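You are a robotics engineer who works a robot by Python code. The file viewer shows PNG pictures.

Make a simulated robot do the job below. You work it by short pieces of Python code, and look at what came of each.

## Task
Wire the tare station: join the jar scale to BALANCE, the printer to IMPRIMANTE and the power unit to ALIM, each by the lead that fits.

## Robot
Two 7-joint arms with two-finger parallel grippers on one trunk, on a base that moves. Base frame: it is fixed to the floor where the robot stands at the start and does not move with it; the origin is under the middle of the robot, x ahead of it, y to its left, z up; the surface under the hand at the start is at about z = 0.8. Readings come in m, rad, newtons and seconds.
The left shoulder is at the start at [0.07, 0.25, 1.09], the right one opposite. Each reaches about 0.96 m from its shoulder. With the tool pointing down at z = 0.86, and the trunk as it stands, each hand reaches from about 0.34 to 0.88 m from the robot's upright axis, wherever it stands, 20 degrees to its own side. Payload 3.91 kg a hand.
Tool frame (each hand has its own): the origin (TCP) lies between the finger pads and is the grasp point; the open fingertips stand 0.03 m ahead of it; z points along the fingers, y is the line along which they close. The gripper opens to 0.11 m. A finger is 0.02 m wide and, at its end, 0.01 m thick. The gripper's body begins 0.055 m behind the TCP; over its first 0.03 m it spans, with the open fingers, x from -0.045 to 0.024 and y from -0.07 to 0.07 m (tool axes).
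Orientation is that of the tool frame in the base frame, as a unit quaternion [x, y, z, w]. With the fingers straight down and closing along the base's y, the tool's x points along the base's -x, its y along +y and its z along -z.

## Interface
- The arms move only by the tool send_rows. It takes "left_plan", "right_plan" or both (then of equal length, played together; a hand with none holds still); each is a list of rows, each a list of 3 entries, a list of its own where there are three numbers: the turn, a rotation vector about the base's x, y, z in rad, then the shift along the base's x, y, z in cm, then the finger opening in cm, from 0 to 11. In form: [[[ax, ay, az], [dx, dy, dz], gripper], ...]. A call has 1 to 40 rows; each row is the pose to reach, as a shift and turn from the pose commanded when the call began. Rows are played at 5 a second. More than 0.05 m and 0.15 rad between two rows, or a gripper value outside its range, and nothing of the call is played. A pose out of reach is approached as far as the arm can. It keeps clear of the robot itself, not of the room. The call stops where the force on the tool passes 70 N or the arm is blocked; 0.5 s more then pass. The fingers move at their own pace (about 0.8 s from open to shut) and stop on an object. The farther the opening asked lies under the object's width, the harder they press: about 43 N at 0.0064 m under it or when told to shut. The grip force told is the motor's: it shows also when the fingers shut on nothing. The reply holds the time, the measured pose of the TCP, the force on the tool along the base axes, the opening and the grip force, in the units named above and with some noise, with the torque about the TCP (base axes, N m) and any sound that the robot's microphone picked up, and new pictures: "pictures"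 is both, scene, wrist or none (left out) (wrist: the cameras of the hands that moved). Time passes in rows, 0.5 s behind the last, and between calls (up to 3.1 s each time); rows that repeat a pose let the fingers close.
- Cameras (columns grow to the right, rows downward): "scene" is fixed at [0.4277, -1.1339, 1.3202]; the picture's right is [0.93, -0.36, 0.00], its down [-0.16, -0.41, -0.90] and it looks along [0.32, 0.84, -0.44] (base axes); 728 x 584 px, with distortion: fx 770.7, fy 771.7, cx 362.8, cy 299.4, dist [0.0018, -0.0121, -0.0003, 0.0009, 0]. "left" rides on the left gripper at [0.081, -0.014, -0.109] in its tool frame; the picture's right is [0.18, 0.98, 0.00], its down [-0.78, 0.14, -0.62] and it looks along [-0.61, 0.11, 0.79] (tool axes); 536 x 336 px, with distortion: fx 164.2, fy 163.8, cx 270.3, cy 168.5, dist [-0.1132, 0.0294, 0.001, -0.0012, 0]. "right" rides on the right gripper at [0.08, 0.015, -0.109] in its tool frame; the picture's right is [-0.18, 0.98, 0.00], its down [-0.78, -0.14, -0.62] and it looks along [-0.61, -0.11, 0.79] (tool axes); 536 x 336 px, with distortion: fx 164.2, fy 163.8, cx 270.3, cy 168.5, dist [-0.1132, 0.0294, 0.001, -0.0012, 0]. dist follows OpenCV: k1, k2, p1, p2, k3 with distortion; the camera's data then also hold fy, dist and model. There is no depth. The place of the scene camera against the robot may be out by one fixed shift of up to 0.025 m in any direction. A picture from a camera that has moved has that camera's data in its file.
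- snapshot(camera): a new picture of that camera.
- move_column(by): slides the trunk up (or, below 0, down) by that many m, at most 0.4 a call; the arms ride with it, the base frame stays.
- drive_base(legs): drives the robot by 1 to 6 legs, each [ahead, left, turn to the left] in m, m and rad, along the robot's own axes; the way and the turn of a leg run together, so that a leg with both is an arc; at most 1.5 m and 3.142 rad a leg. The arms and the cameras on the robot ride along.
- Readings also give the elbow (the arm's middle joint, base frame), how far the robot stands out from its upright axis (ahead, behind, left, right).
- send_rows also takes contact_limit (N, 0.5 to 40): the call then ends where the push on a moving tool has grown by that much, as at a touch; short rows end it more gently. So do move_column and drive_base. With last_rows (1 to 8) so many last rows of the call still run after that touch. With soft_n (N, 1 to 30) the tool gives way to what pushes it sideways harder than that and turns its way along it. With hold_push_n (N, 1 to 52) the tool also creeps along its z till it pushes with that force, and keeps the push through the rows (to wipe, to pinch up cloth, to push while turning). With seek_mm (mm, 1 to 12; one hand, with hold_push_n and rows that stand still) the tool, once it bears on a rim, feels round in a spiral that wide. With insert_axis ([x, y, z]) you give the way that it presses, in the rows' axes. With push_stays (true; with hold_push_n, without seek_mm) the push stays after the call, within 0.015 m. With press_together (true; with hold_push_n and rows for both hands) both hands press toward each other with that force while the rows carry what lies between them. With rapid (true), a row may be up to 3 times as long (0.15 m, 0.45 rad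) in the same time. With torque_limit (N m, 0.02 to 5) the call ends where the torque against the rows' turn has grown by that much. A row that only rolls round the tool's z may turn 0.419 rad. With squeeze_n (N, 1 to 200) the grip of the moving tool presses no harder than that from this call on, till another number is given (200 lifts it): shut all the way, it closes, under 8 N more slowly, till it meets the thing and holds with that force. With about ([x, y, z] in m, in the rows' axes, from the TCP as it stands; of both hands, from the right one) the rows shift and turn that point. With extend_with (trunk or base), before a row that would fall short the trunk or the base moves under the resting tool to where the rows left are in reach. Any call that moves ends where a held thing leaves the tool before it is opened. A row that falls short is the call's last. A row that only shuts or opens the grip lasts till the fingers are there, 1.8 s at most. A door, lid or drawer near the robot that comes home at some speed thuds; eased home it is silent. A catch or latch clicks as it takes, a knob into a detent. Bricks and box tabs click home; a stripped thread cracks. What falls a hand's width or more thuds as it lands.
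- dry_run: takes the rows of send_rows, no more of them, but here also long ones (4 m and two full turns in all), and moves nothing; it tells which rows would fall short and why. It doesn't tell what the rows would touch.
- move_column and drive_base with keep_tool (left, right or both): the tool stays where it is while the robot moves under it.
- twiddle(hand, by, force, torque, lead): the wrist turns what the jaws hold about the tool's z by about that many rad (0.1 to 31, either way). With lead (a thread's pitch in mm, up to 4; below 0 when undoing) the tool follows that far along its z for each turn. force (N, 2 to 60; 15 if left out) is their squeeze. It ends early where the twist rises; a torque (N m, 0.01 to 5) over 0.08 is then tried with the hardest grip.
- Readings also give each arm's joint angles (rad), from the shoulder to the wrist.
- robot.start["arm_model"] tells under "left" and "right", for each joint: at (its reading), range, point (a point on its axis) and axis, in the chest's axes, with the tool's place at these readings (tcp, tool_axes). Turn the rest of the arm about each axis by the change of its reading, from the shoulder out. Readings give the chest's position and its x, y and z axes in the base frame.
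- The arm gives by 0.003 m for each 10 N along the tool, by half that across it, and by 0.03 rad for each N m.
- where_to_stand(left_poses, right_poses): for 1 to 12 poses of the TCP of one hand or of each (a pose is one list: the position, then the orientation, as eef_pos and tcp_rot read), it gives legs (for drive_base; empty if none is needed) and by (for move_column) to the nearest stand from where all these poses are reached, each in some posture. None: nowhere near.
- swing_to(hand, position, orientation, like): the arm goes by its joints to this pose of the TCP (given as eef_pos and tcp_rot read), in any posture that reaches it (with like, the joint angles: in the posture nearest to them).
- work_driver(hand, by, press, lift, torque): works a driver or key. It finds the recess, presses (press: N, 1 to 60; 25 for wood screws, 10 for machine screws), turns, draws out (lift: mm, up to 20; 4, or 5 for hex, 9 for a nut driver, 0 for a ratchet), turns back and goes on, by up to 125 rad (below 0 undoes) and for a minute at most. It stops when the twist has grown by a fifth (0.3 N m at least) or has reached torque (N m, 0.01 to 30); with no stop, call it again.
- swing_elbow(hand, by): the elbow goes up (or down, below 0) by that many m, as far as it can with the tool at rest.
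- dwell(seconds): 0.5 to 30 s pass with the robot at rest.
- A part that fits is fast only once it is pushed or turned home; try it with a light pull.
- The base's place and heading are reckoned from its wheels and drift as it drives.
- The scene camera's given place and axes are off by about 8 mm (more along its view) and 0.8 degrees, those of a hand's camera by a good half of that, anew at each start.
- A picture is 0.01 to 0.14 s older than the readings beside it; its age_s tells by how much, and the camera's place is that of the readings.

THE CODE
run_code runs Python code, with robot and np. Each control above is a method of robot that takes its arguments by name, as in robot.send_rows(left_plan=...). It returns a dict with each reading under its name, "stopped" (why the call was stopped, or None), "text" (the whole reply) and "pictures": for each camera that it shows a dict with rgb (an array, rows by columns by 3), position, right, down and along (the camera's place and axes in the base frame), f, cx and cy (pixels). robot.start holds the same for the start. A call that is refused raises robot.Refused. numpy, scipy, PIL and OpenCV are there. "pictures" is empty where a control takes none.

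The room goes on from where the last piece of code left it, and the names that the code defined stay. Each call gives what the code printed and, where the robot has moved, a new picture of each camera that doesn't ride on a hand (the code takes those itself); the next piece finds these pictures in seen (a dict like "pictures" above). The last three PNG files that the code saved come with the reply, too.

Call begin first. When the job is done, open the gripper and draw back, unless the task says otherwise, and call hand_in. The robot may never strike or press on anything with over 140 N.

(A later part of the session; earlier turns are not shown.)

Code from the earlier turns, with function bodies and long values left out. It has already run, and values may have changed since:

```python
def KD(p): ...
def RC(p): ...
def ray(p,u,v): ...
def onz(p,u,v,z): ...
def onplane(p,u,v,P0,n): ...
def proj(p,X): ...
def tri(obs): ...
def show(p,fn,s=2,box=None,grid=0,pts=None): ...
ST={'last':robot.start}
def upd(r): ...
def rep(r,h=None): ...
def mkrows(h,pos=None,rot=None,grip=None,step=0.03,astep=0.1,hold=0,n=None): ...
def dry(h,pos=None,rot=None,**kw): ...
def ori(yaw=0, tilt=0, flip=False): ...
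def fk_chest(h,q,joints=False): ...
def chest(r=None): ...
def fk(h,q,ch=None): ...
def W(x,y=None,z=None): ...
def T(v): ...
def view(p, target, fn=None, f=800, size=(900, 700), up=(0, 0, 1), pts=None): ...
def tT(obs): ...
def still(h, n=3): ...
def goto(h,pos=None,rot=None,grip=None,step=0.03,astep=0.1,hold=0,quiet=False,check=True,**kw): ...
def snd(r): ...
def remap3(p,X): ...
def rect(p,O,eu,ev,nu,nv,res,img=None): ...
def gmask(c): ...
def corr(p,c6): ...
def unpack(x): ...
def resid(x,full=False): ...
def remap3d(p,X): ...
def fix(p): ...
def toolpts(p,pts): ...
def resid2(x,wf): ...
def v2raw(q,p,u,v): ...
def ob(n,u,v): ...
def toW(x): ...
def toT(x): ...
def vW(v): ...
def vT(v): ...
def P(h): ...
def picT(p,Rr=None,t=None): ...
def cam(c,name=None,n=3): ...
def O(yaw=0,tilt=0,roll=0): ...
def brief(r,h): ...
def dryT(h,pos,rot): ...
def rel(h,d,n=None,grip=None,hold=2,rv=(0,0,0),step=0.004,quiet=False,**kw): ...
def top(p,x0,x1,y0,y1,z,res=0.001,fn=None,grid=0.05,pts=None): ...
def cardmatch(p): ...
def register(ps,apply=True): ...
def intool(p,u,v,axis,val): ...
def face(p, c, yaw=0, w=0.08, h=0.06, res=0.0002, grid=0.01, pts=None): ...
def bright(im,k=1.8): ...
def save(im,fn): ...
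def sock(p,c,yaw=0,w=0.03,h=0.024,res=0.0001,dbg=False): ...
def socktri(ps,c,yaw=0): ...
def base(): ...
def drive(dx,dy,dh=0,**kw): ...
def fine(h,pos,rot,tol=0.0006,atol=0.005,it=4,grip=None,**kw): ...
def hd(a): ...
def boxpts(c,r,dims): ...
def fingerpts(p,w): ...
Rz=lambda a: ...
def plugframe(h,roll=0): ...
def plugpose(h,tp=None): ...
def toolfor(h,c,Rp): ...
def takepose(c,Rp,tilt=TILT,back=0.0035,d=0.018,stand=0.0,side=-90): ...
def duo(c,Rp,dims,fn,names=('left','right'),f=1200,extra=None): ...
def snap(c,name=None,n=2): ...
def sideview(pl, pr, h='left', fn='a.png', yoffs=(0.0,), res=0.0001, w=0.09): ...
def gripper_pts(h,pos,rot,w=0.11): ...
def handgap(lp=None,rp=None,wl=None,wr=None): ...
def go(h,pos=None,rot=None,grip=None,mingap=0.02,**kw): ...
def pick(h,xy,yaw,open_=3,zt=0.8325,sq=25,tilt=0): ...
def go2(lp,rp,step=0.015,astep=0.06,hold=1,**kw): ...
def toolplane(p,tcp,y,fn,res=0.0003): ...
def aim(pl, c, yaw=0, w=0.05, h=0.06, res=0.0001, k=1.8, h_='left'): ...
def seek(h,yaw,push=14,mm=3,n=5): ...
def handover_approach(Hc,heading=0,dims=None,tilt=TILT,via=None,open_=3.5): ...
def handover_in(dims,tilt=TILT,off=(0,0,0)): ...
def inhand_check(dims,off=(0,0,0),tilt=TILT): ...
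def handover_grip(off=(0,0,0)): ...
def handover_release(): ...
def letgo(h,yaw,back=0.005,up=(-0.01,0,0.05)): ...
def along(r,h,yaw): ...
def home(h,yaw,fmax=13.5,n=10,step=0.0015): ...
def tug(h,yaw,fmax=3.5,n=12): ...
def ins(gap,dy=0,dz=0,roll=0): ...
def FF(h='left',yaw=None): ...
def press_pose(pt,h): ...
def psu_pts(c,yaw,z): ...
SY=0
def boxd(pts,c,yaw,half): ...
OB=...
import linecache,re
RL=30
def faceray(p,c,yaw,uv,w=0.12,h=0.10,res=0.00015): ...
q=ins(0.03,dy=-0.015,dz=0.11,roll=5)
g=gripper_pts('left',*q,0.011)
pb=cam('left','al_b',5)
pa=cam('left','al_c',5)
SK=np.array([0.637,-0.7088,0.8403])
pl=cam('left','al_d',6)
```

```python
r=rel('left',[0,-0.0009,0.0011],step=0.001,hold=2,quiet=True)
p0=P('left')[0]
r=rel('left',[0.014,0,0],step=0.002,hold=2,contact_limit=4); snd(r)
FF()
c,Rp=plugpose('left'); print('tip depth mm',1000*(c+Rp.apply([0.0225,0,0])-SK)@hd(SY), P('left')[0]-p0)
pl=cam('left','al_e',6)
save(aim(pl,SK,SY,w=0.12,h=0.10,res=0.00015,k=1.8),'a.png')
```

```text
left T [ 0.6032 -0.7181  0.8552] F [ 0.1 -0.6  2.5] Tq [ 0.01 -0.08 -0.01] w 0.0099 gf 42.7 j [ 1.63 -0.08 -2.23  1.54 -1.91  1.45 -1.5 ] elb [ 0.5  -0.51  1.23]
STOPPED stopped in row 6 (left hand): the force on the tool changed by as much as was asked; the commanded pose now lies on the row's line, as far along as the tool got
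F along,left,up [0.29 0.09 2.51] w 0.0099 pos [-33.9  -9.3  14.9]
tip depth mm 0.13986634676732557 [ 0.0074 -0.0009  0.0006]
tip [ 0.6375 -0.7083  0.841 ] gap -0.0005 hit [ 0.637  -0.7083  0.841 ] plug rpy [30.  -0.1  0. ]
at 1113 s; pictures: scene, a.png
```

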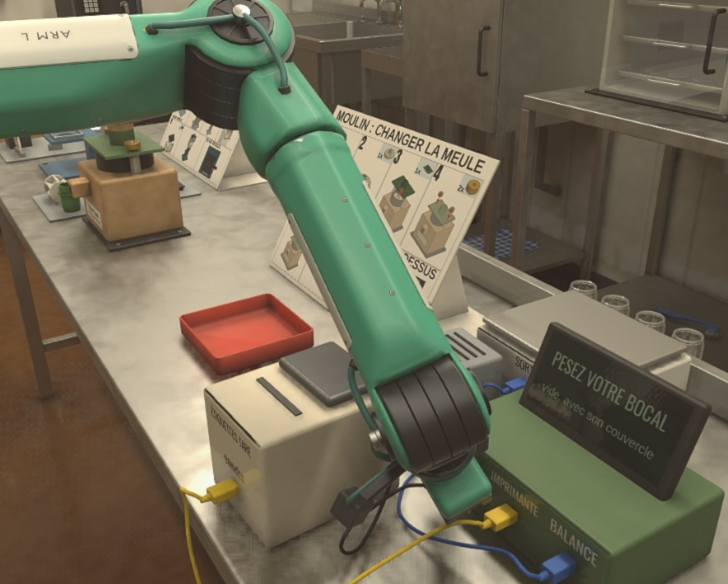

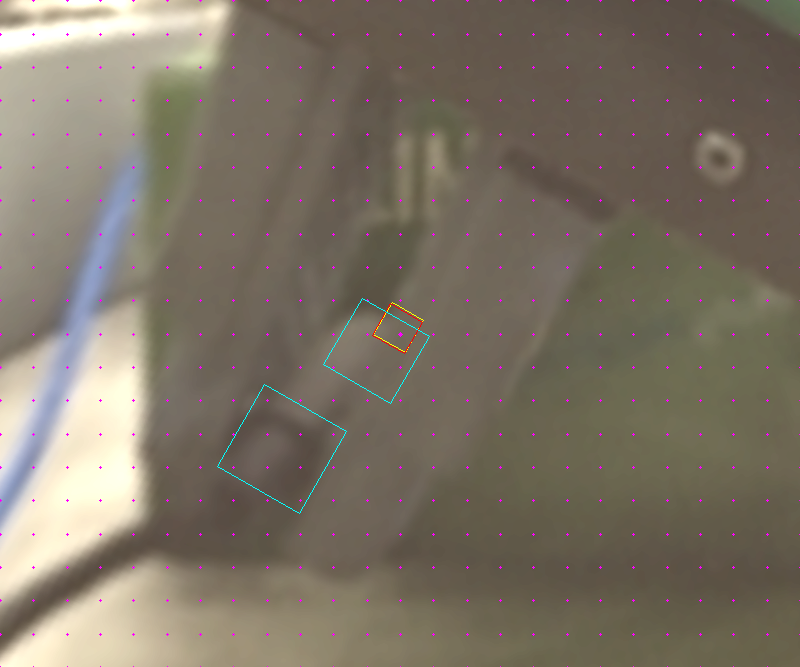

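```python
ps0=cam('scene',n=3)
p0=P('left')[0]
r=rel('left',[0,0,0.0005],step=0.001,hold=3,quiet=True); FF()
for i in range(12):
    f=vT(ST['last']['left_mean force'])
    corr=np.clip(f*np.array([0,1,1])*0.00012,-0.0005,0.0005)*(np.abs(f)>1.0)
    r=rel('left',list(np.array([0.0015,0,0])+corr),step=0.001,hold=3,quiet=True); snd(r)
    f=vT(r['left_mean force'])
    print(np.round(f,1),np.round((P('left')[0]-p0)*1000,1),r['left_width'],np.round(r['left_wrist_torque'],2))
    if 'snap' in r['text'] or f[0]<-12 or (P('left')[0]-p0)[0]>0.012: break
pl=cam('left','al_f',4)
save(aim(pl,SK,SY,w=0.12,h=0.10,res=0.00015,k=1.8),'a.png')
```

```text
F along,left,up [ 0.32 -0.2   2.5 ] w 0.0099 pos [-34.   -9.4  14.9]
[-1.7  1.3  2.8] [ 0.6 -0.1 -0.1] 0.0099 [ 0.03 -0.04  0.06]
[-3.1  0.9  0.2] [1.9 0.7 0.1] 0.0099 [0.   0.03 0.04]
[-4.1  2.   0.9] [ 2.8 -0.2 -1. ] 0.0099 [0.04 0.04 0.12]
[-5.4  0.7  0.6] [ 3.   1.4 -0.9] 0.0099 [-0.01  0.07  0.08]
[-7.5  1.4  0.7] [3.7 1.1 1.4] 0.0099 [0.02 0.09 0.12]
[-10.1   0.9   3. ] [ 3.7  0.4 -0.1] 0.0099 [0.05 0.04 0.14]
[-10.5   1.5   0.7] [ 7.8 -0.4  0.1] 0.0099 [0.05 0.09 0.16]
  >> heard: snap
[-8.7  0.5  0.7] [ 8.   1.2 -0.6] 0.0099 [-0.02  0.13  0.04]
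Traceback (most recent call last):
  File "code158", line 11, in <module>
    pl=cam('left','al_f',4)
  File "code28", line 20, in cam
    p=snap(c,None,n)
  File "code48", line 10, in snap
    return fix(p)
  File "code16", line 5, in fix
    q=corr(p,CC[p['cam']]); q['fixed']=True; return q
TypeError: 'numpy.ndarray' object is not callable
at 1123 s; pictures: scene
```

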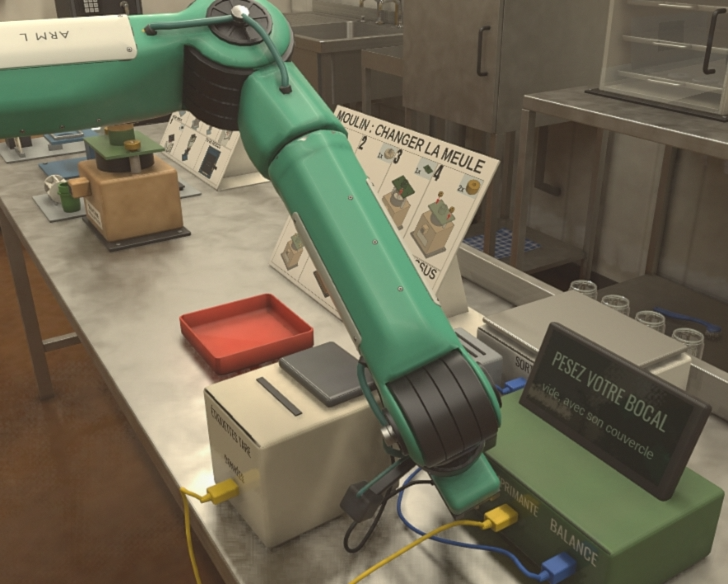

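```python
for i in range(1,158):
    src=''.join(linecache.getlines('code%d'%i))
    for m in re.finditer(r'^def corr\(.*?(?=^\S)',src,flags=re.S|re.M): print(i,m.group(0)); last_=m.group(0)
exec(last_)
p0=P('left')[0]
r=rel('left',[0.0012,0,0],step=0.001,hold=3,quiet=True); snd(r); print(np.round(vT(r['left_mean force']),1),np.round((P('left')[0]-p0)*1000,1))
tug('left',0)
FF()
```

```text
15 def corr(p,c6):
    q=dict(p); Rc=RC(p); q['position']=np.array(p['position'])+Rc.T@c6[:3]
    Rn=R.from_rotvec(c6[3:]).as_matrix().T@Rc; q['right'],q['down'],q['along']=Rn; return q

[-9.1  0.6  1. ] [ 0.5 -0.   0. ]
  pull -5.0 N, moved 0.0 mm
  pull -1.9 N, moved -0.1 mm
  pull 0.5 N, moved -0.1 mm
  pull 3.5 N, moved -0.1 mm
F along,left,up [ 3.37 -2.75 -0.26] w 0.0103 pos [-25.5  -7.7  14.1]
at 1129 s; pictures: scene
```

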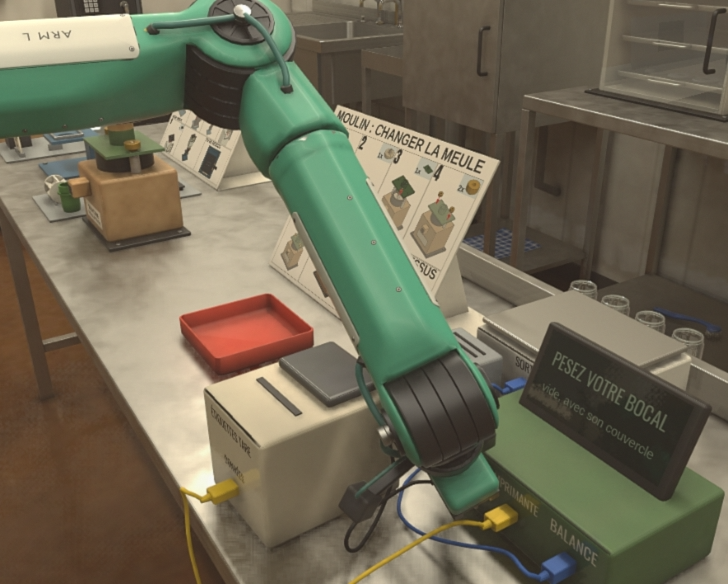

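```python
p0=P('left')[0]
for d in (0.003,0.0015,0.001,0.001):
    r=rel('left',[d,-0.0002 if d>0.002 else 0,0],step=0.001,hold=3,quiet=True); snd(r); f=vT(r['left_mean force']); print(np.round(f,1),np.round((P('left')[0]-p0)*1000,1))
    if f[0]<-11.5: break
r=rel('left',[f[0]*0.0003,0,0],step=0.001,hold=3,quiet=True); FF()
r=rel('left',[0,0,0],grip=2.4,hold=5); snd(r)
dv=np.array([-0.12,-0.5,0.866])
r=rel('left',list(dv*0.04),step=0.004,hold=1,contact_limit=3); snd(r)
r=rel('left',list(dv*0.04),step=0.006,hold=2,contact_limit=3); snd(r)
upd(robot.dwell(seconds=0.6))
pl=cam('left','al_g',5); show(pl,'a.png',2); view(pl,SK,'b.png',f=1400)
```

```text
[-4.  -0.7  0.1] [ 0.2 -0.2  0.1]
[-7.2 -0.3  0.6] [-0.2 -0.7  2.4]
[-8.7  0.8  0.4] [-0.1 -0.8  2.4]
[-8.9  0.3  0.3] [ 1.7 -0.7  0.6]
F along,left,up [-4.27 -0.15  0.19] w 0.0104 pos [-23.9  -8.3  14.6]
left T [ 0.6133 -0.7176  0.855 ] F [-0.1  0.1  0. ] Tq [ 0.01 -0.    0.02] w 0.0242 gf 0.1 j [ 1.62 -0.08 -2.22  1.51 -1.9   1.44 -1.53] elb [ 0.5  -0.51  1.23]
left T [ 0.6079 -0.7365  0.8904] F [0.9 0.3 0.1] Tq [-0.02  0.02  0.01] w 0.0242 gf 0.1 j [ 1.67 -0.1  -2.18  1.53 -1.86  1.48 -1.54] elb [ 0.5  -0.52  1.25]
left T [ 0.6049 -0.757   0.9248] F [ 0.4 -0.2  0.5] Tq [0.03 0.01 0.03] w 0.0242 gf 0.1 j [ 1.72 -0.12 -2.13  1.53 -1.81  1.53 -1.56] elb [ 0.5  -0.52  1.27]
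at 1143 s; pictures: scene, a.png, b.png
```

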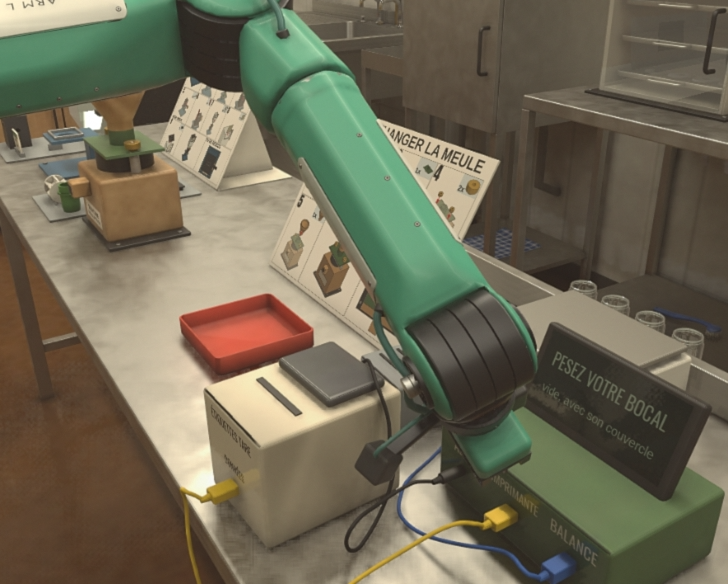

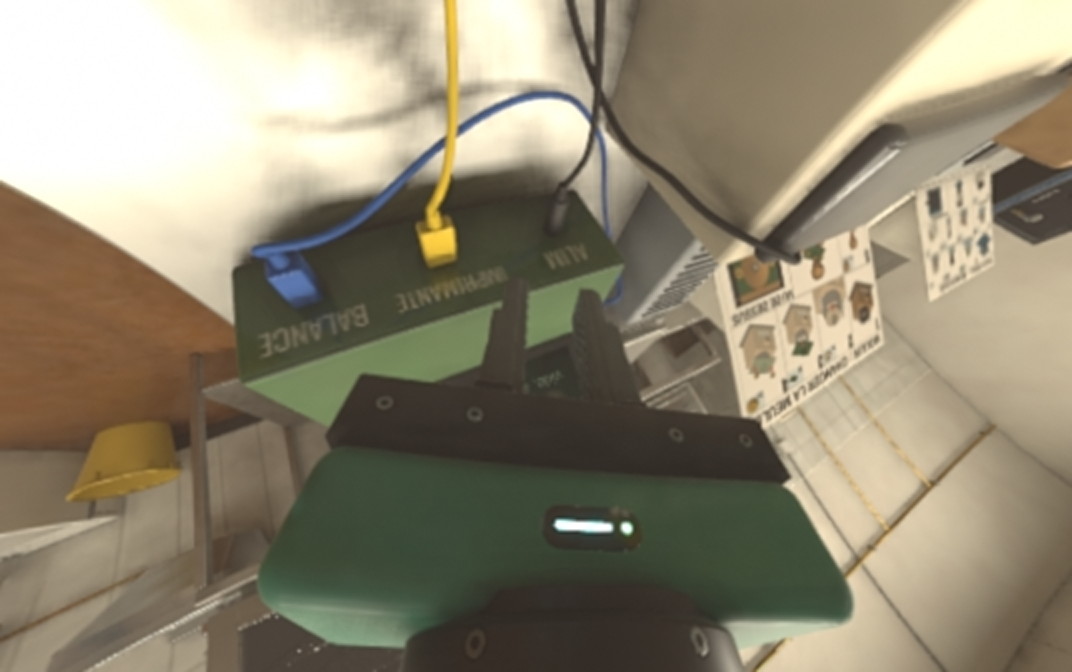

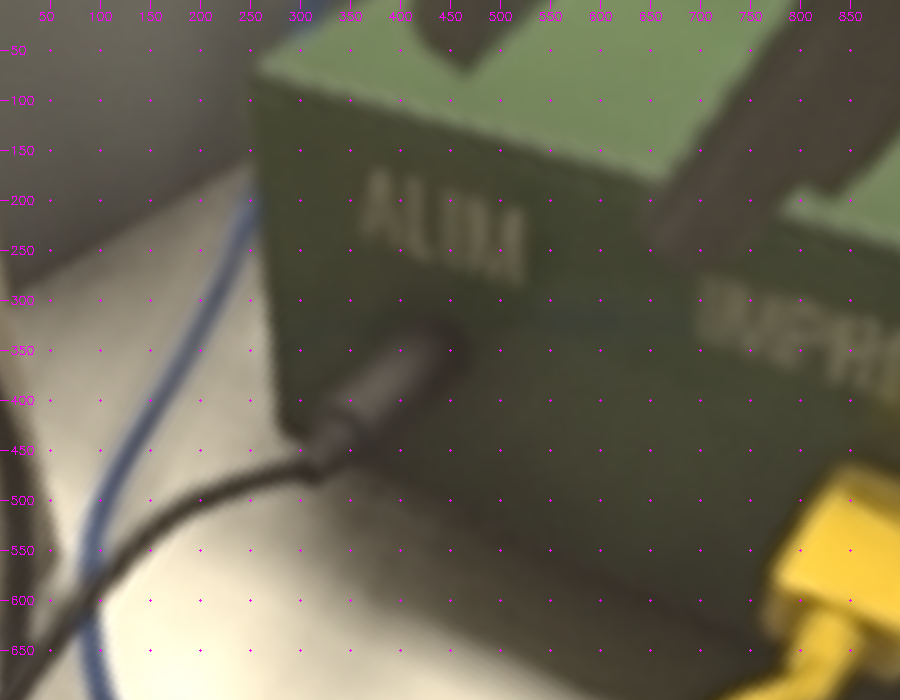

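```python
go('left',[0.60,-0.77,1.03],O(0,15,15),step=0.012,quiet=True)
go('left',[0.675,-0.765,1.015],O(0,-15,0),step=0.012,hold=2,grip=6,contact_limit=4)
upd(robot.dwell(seconds=0.8))
pl=cam('left','fin_a',6); show(pl,'a.png',2); print(pl['position'])
im=top(pl,0.54,0.68,-0.92,-0.66,0.84,res=0.0002,grid=0.02); save(bright(im,1.4),'b.png')
```

```text
left T [ 0.6743 -0.765   1.0138] F [ 0.1 -0.   0.2] Tq [ 0.01 -0.01 -0.03] w 0.0605 gf 0.0 j [ 1.61  0.04 -1.71  1.05 -1.25  1.61 -2.14] elb [ 0.51 -0.46  1.23]
[ 0.6211 -0.7856  1.1447]
at 1150 s; pictures: scene, a.png, b.png
```

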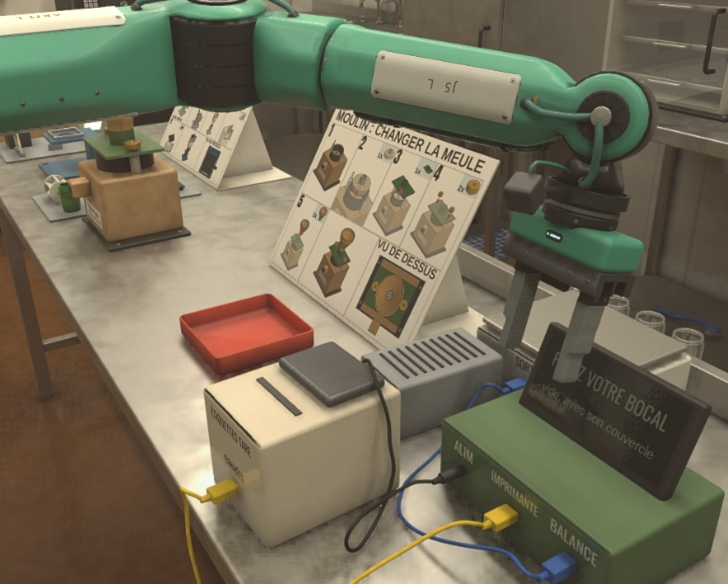

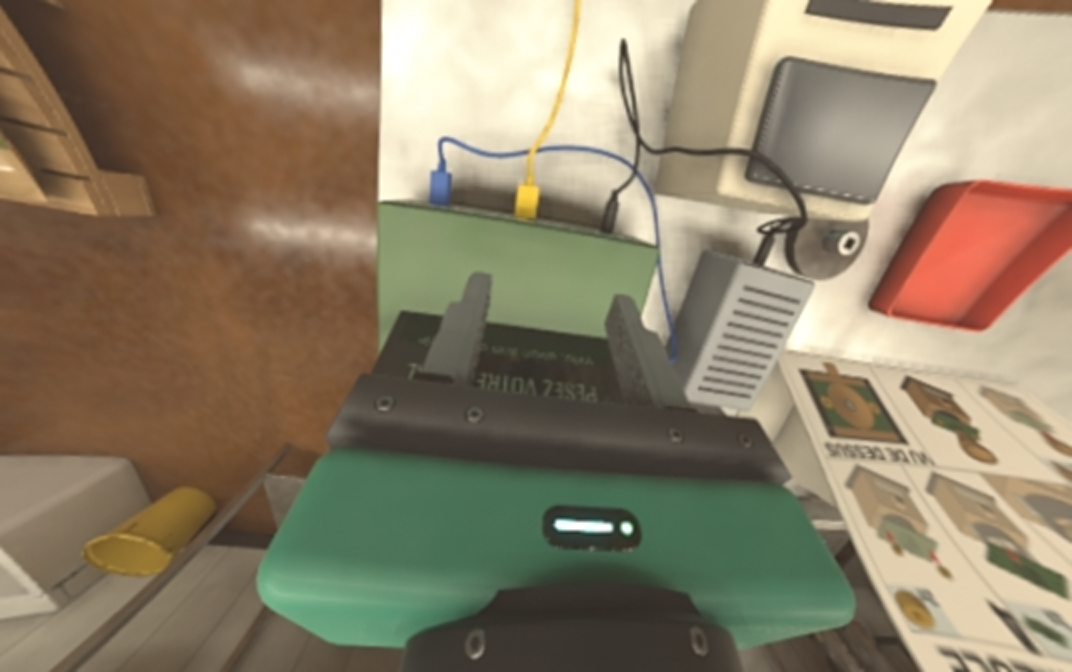

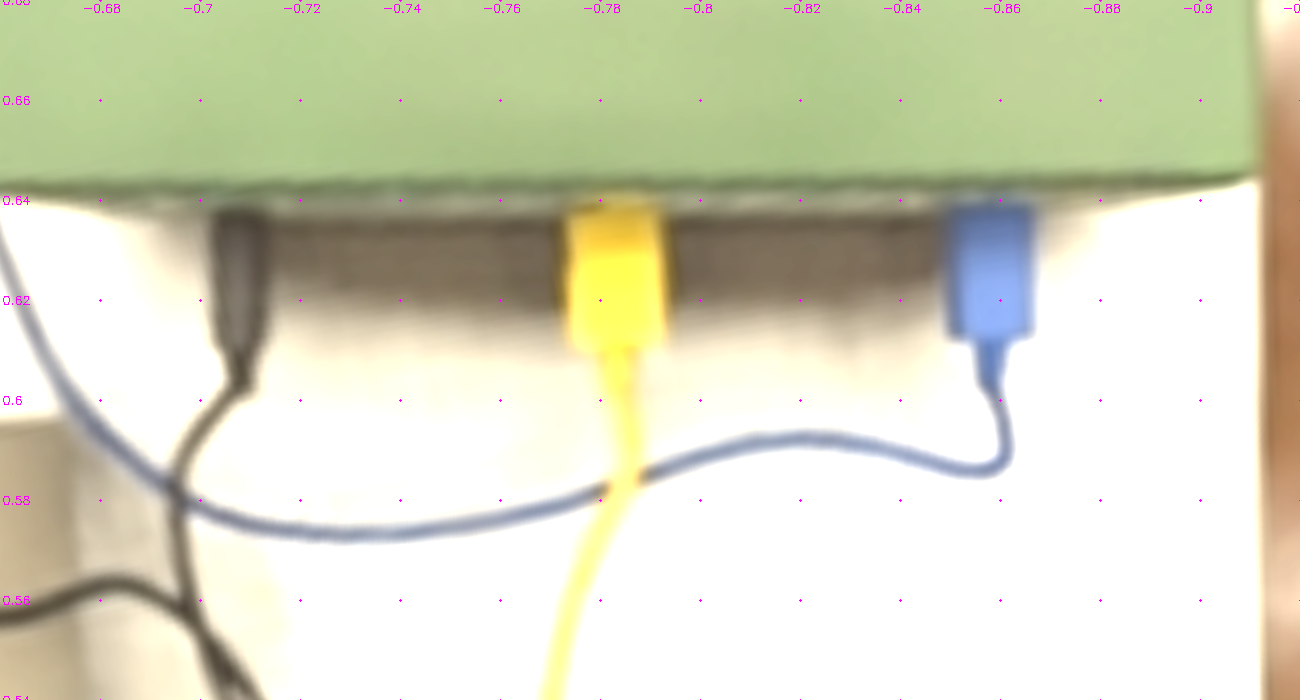

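```python
go('left',[0.67,-0.57,1.04],O(0,-15,0),step=0.015,hold=2,quiet=True)
upd(robot.dwell(seconds=0.8))
p1=cam('left','fin_b',6); i1=top(p1,0.56,0.68,-0.62,-0.50,0.84,res=0.0002,grid=0.02)
go('left',[0.77,-0.60,1.04],O(0,-12,0),step=0.015,hold=2,quiet=True)
upd(robot.dwell(seconds=0.8))
p2=cam('left','fin_c',6); i2=top(p2,0.72,0.84,-0.68,-0.56,0.84,res=0.0002,grid=0.02)
go('left',[0.46,-0.57,1.08],O(0,-10,0),step=0.02,hold=2,quiet=True)
upd(robot.dwell(seconds=0.8))
p3=cam('left','fin_d',6); i3=top(p3,0.35,0.47,-0.665,-0.545,0.84,res=0.0002,grid=0.02)
save(np.hstack([bright(i1,1.2),bright(i2,1.2),bright(i3,1.0)]),'a.png')
show(p3,'c.png',2)
s0=robot.start['pictures']['scene']['rgb']; s1=cam('scene',n=3)['rgb']
save(np.hstack([s0,s1]),'b.png')
```

```text
at 1162 s; pictures: scene, a.png, c.png, b.png
```

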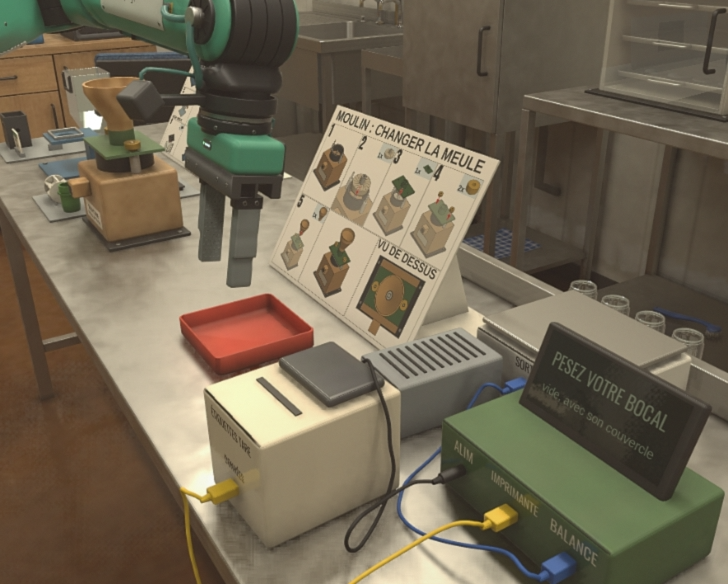

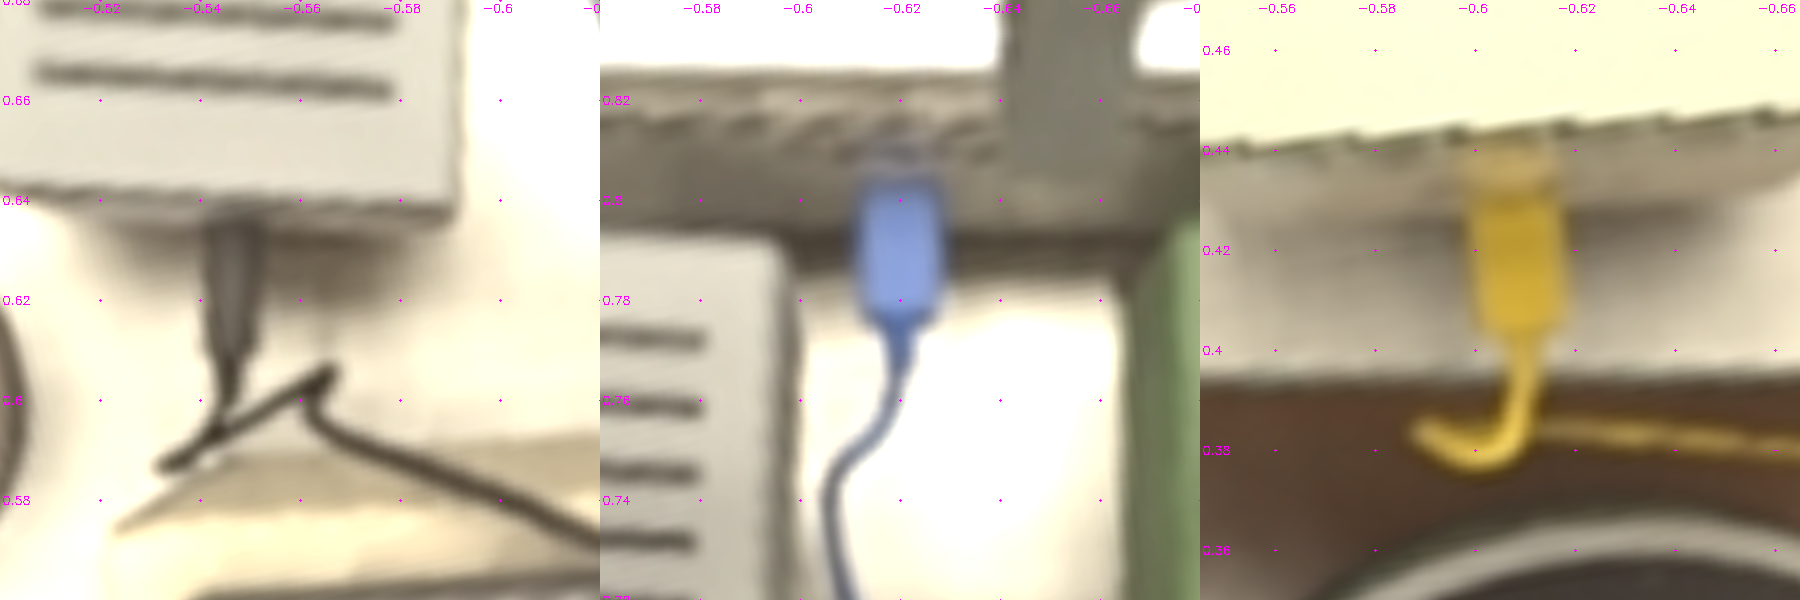

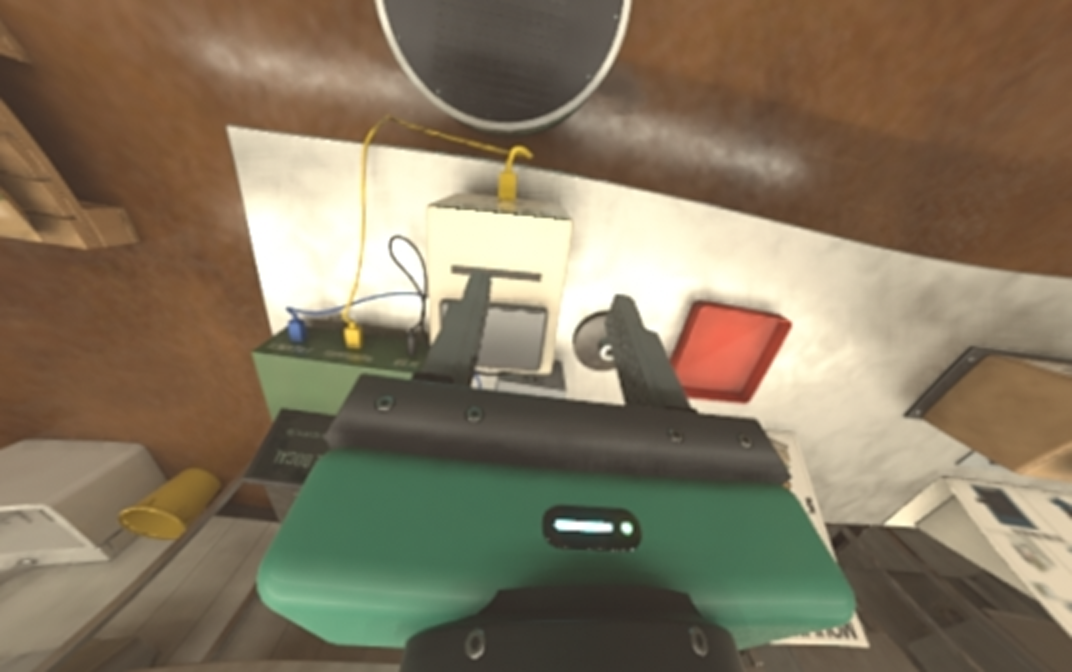

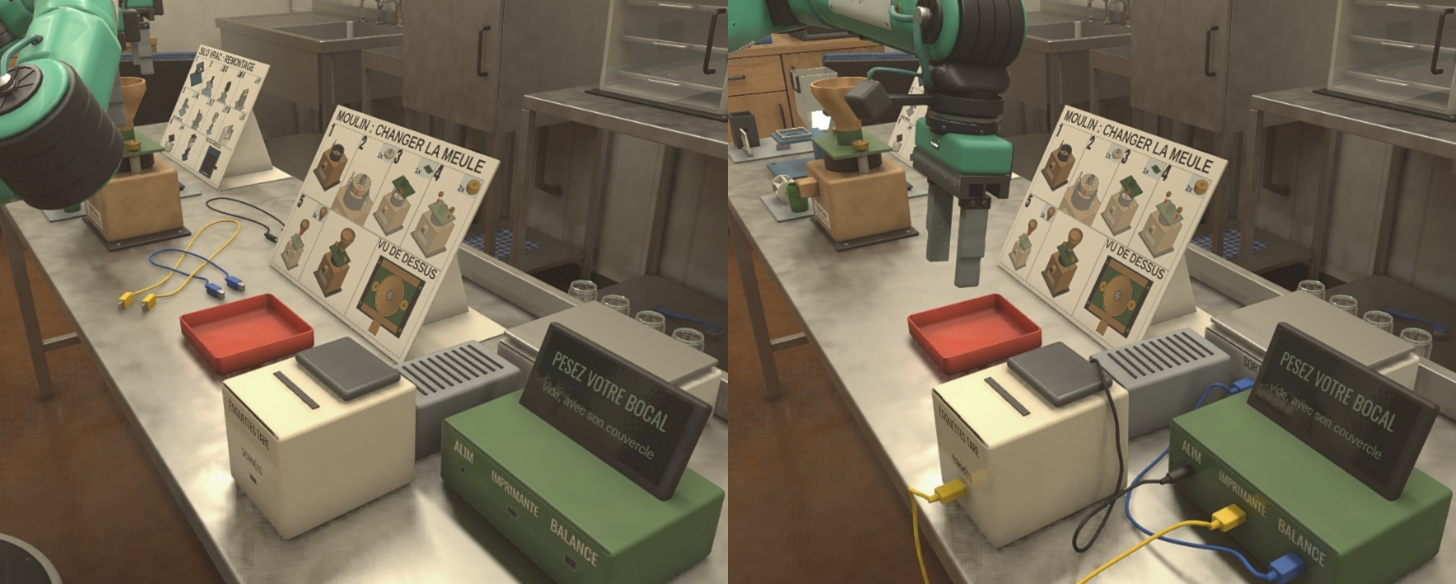

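```python
psn=cam('scene',n=4); pso=dict(psn); pso['rgb']=robot.start['pictures']['scene']['rgb']
def pair(x0,x1,y0,y1,z,res):
    return np.hstack([bright(top(p,x0,x1,y0,y1,z,res=res,grid=0.02),1.3) for p in (pso,psn)])
save(pair(0.60,0.82,-0.68,-0.46,0.875,0.0004),'a.png')
save(pair(0.77,1.0,-0.80,-0.48,0.886,0.0005),'b.png')
save(pair(0.39,0.64,-0.72,-0.50,0.922,0.0004),'c.png')
```

```text
at 1162 s; pictures: a.png, b.png, c.png
```

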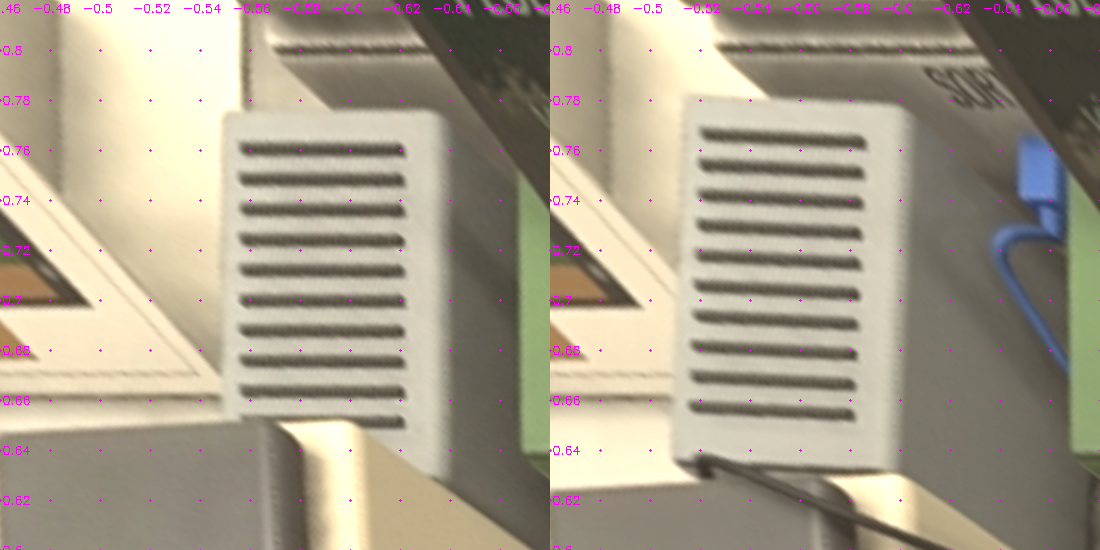

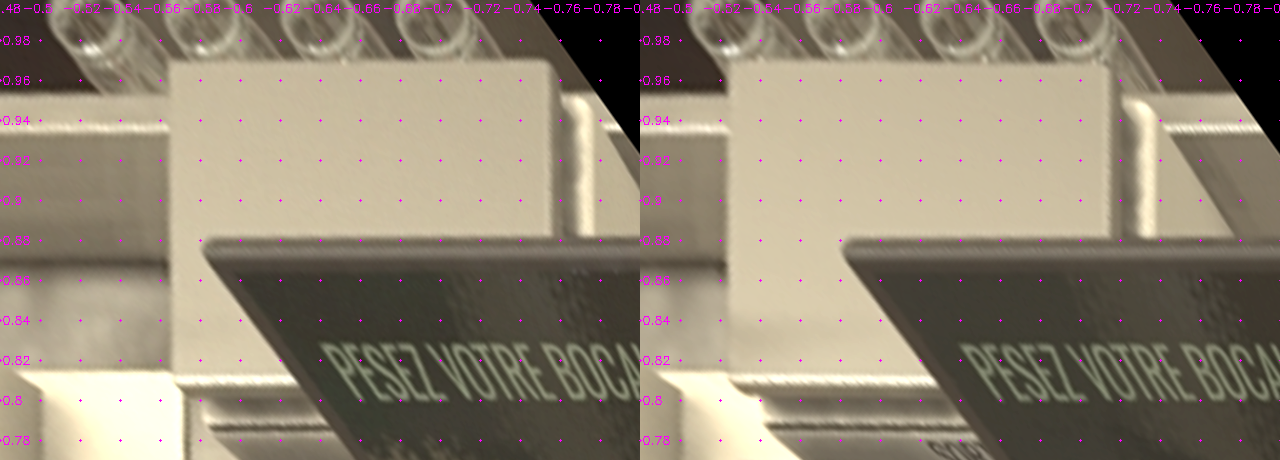

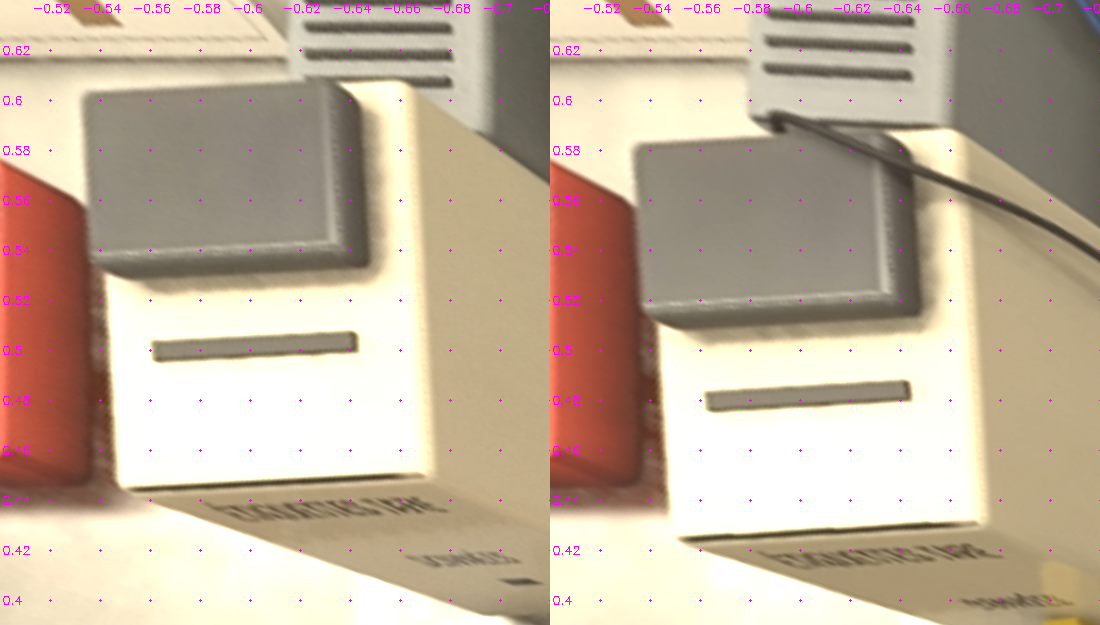

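```python
go('left',[0.52,-0.42,1.15],O(0,15,0),step=0.02,grip=9,quiet=True)
go('right',[0.56,-0.93,1.14],O(5,15,10),step=0.02,grip=9,quiet=True)
drive(-0.2,0.25,0)
r=upd(robot.dwell(seconds=5)); snd(r)
print(P('left')[0],P('right')[0],r['left_width'],r['right_width'])
pr=cam('right','last_r',4); show(pr,'a.png',2)
ps=cam('scene',n=4); show(ps,'b.png',2,box=(150,300,728,584))
```

```text
base (array([-0.1685, -0.4539]), np.float64(-0.253963512009178)) None
[ 0.3209 -0.1675  1.1492] [ 0.3587 -0.6742  1.1406] 0.0905 0.0898
at 1174 s; pictures: scene, a.png, b.png
```

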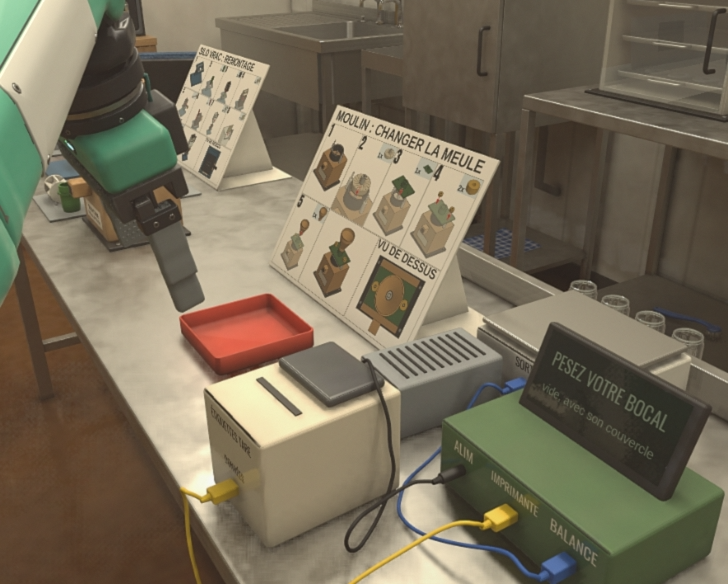

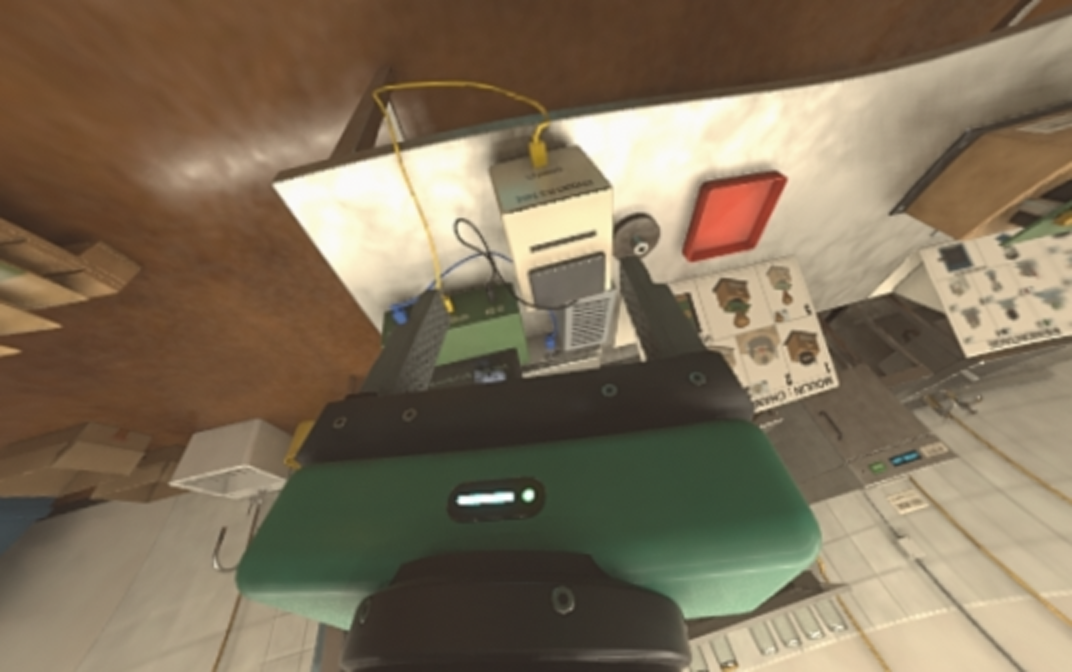

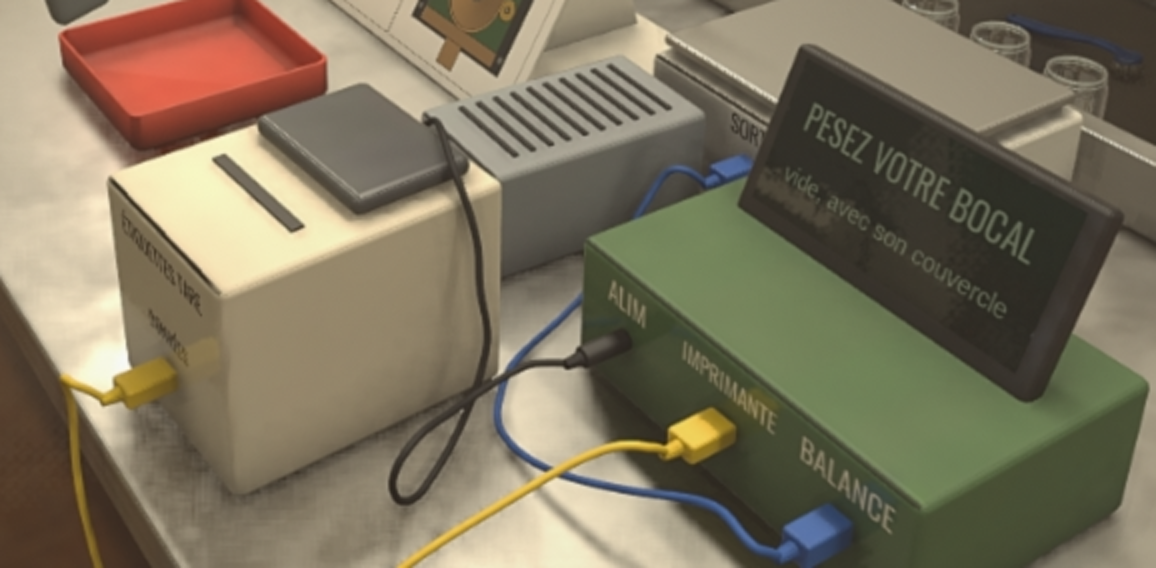

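Request:
hand_in()

```text
Handed in.
```

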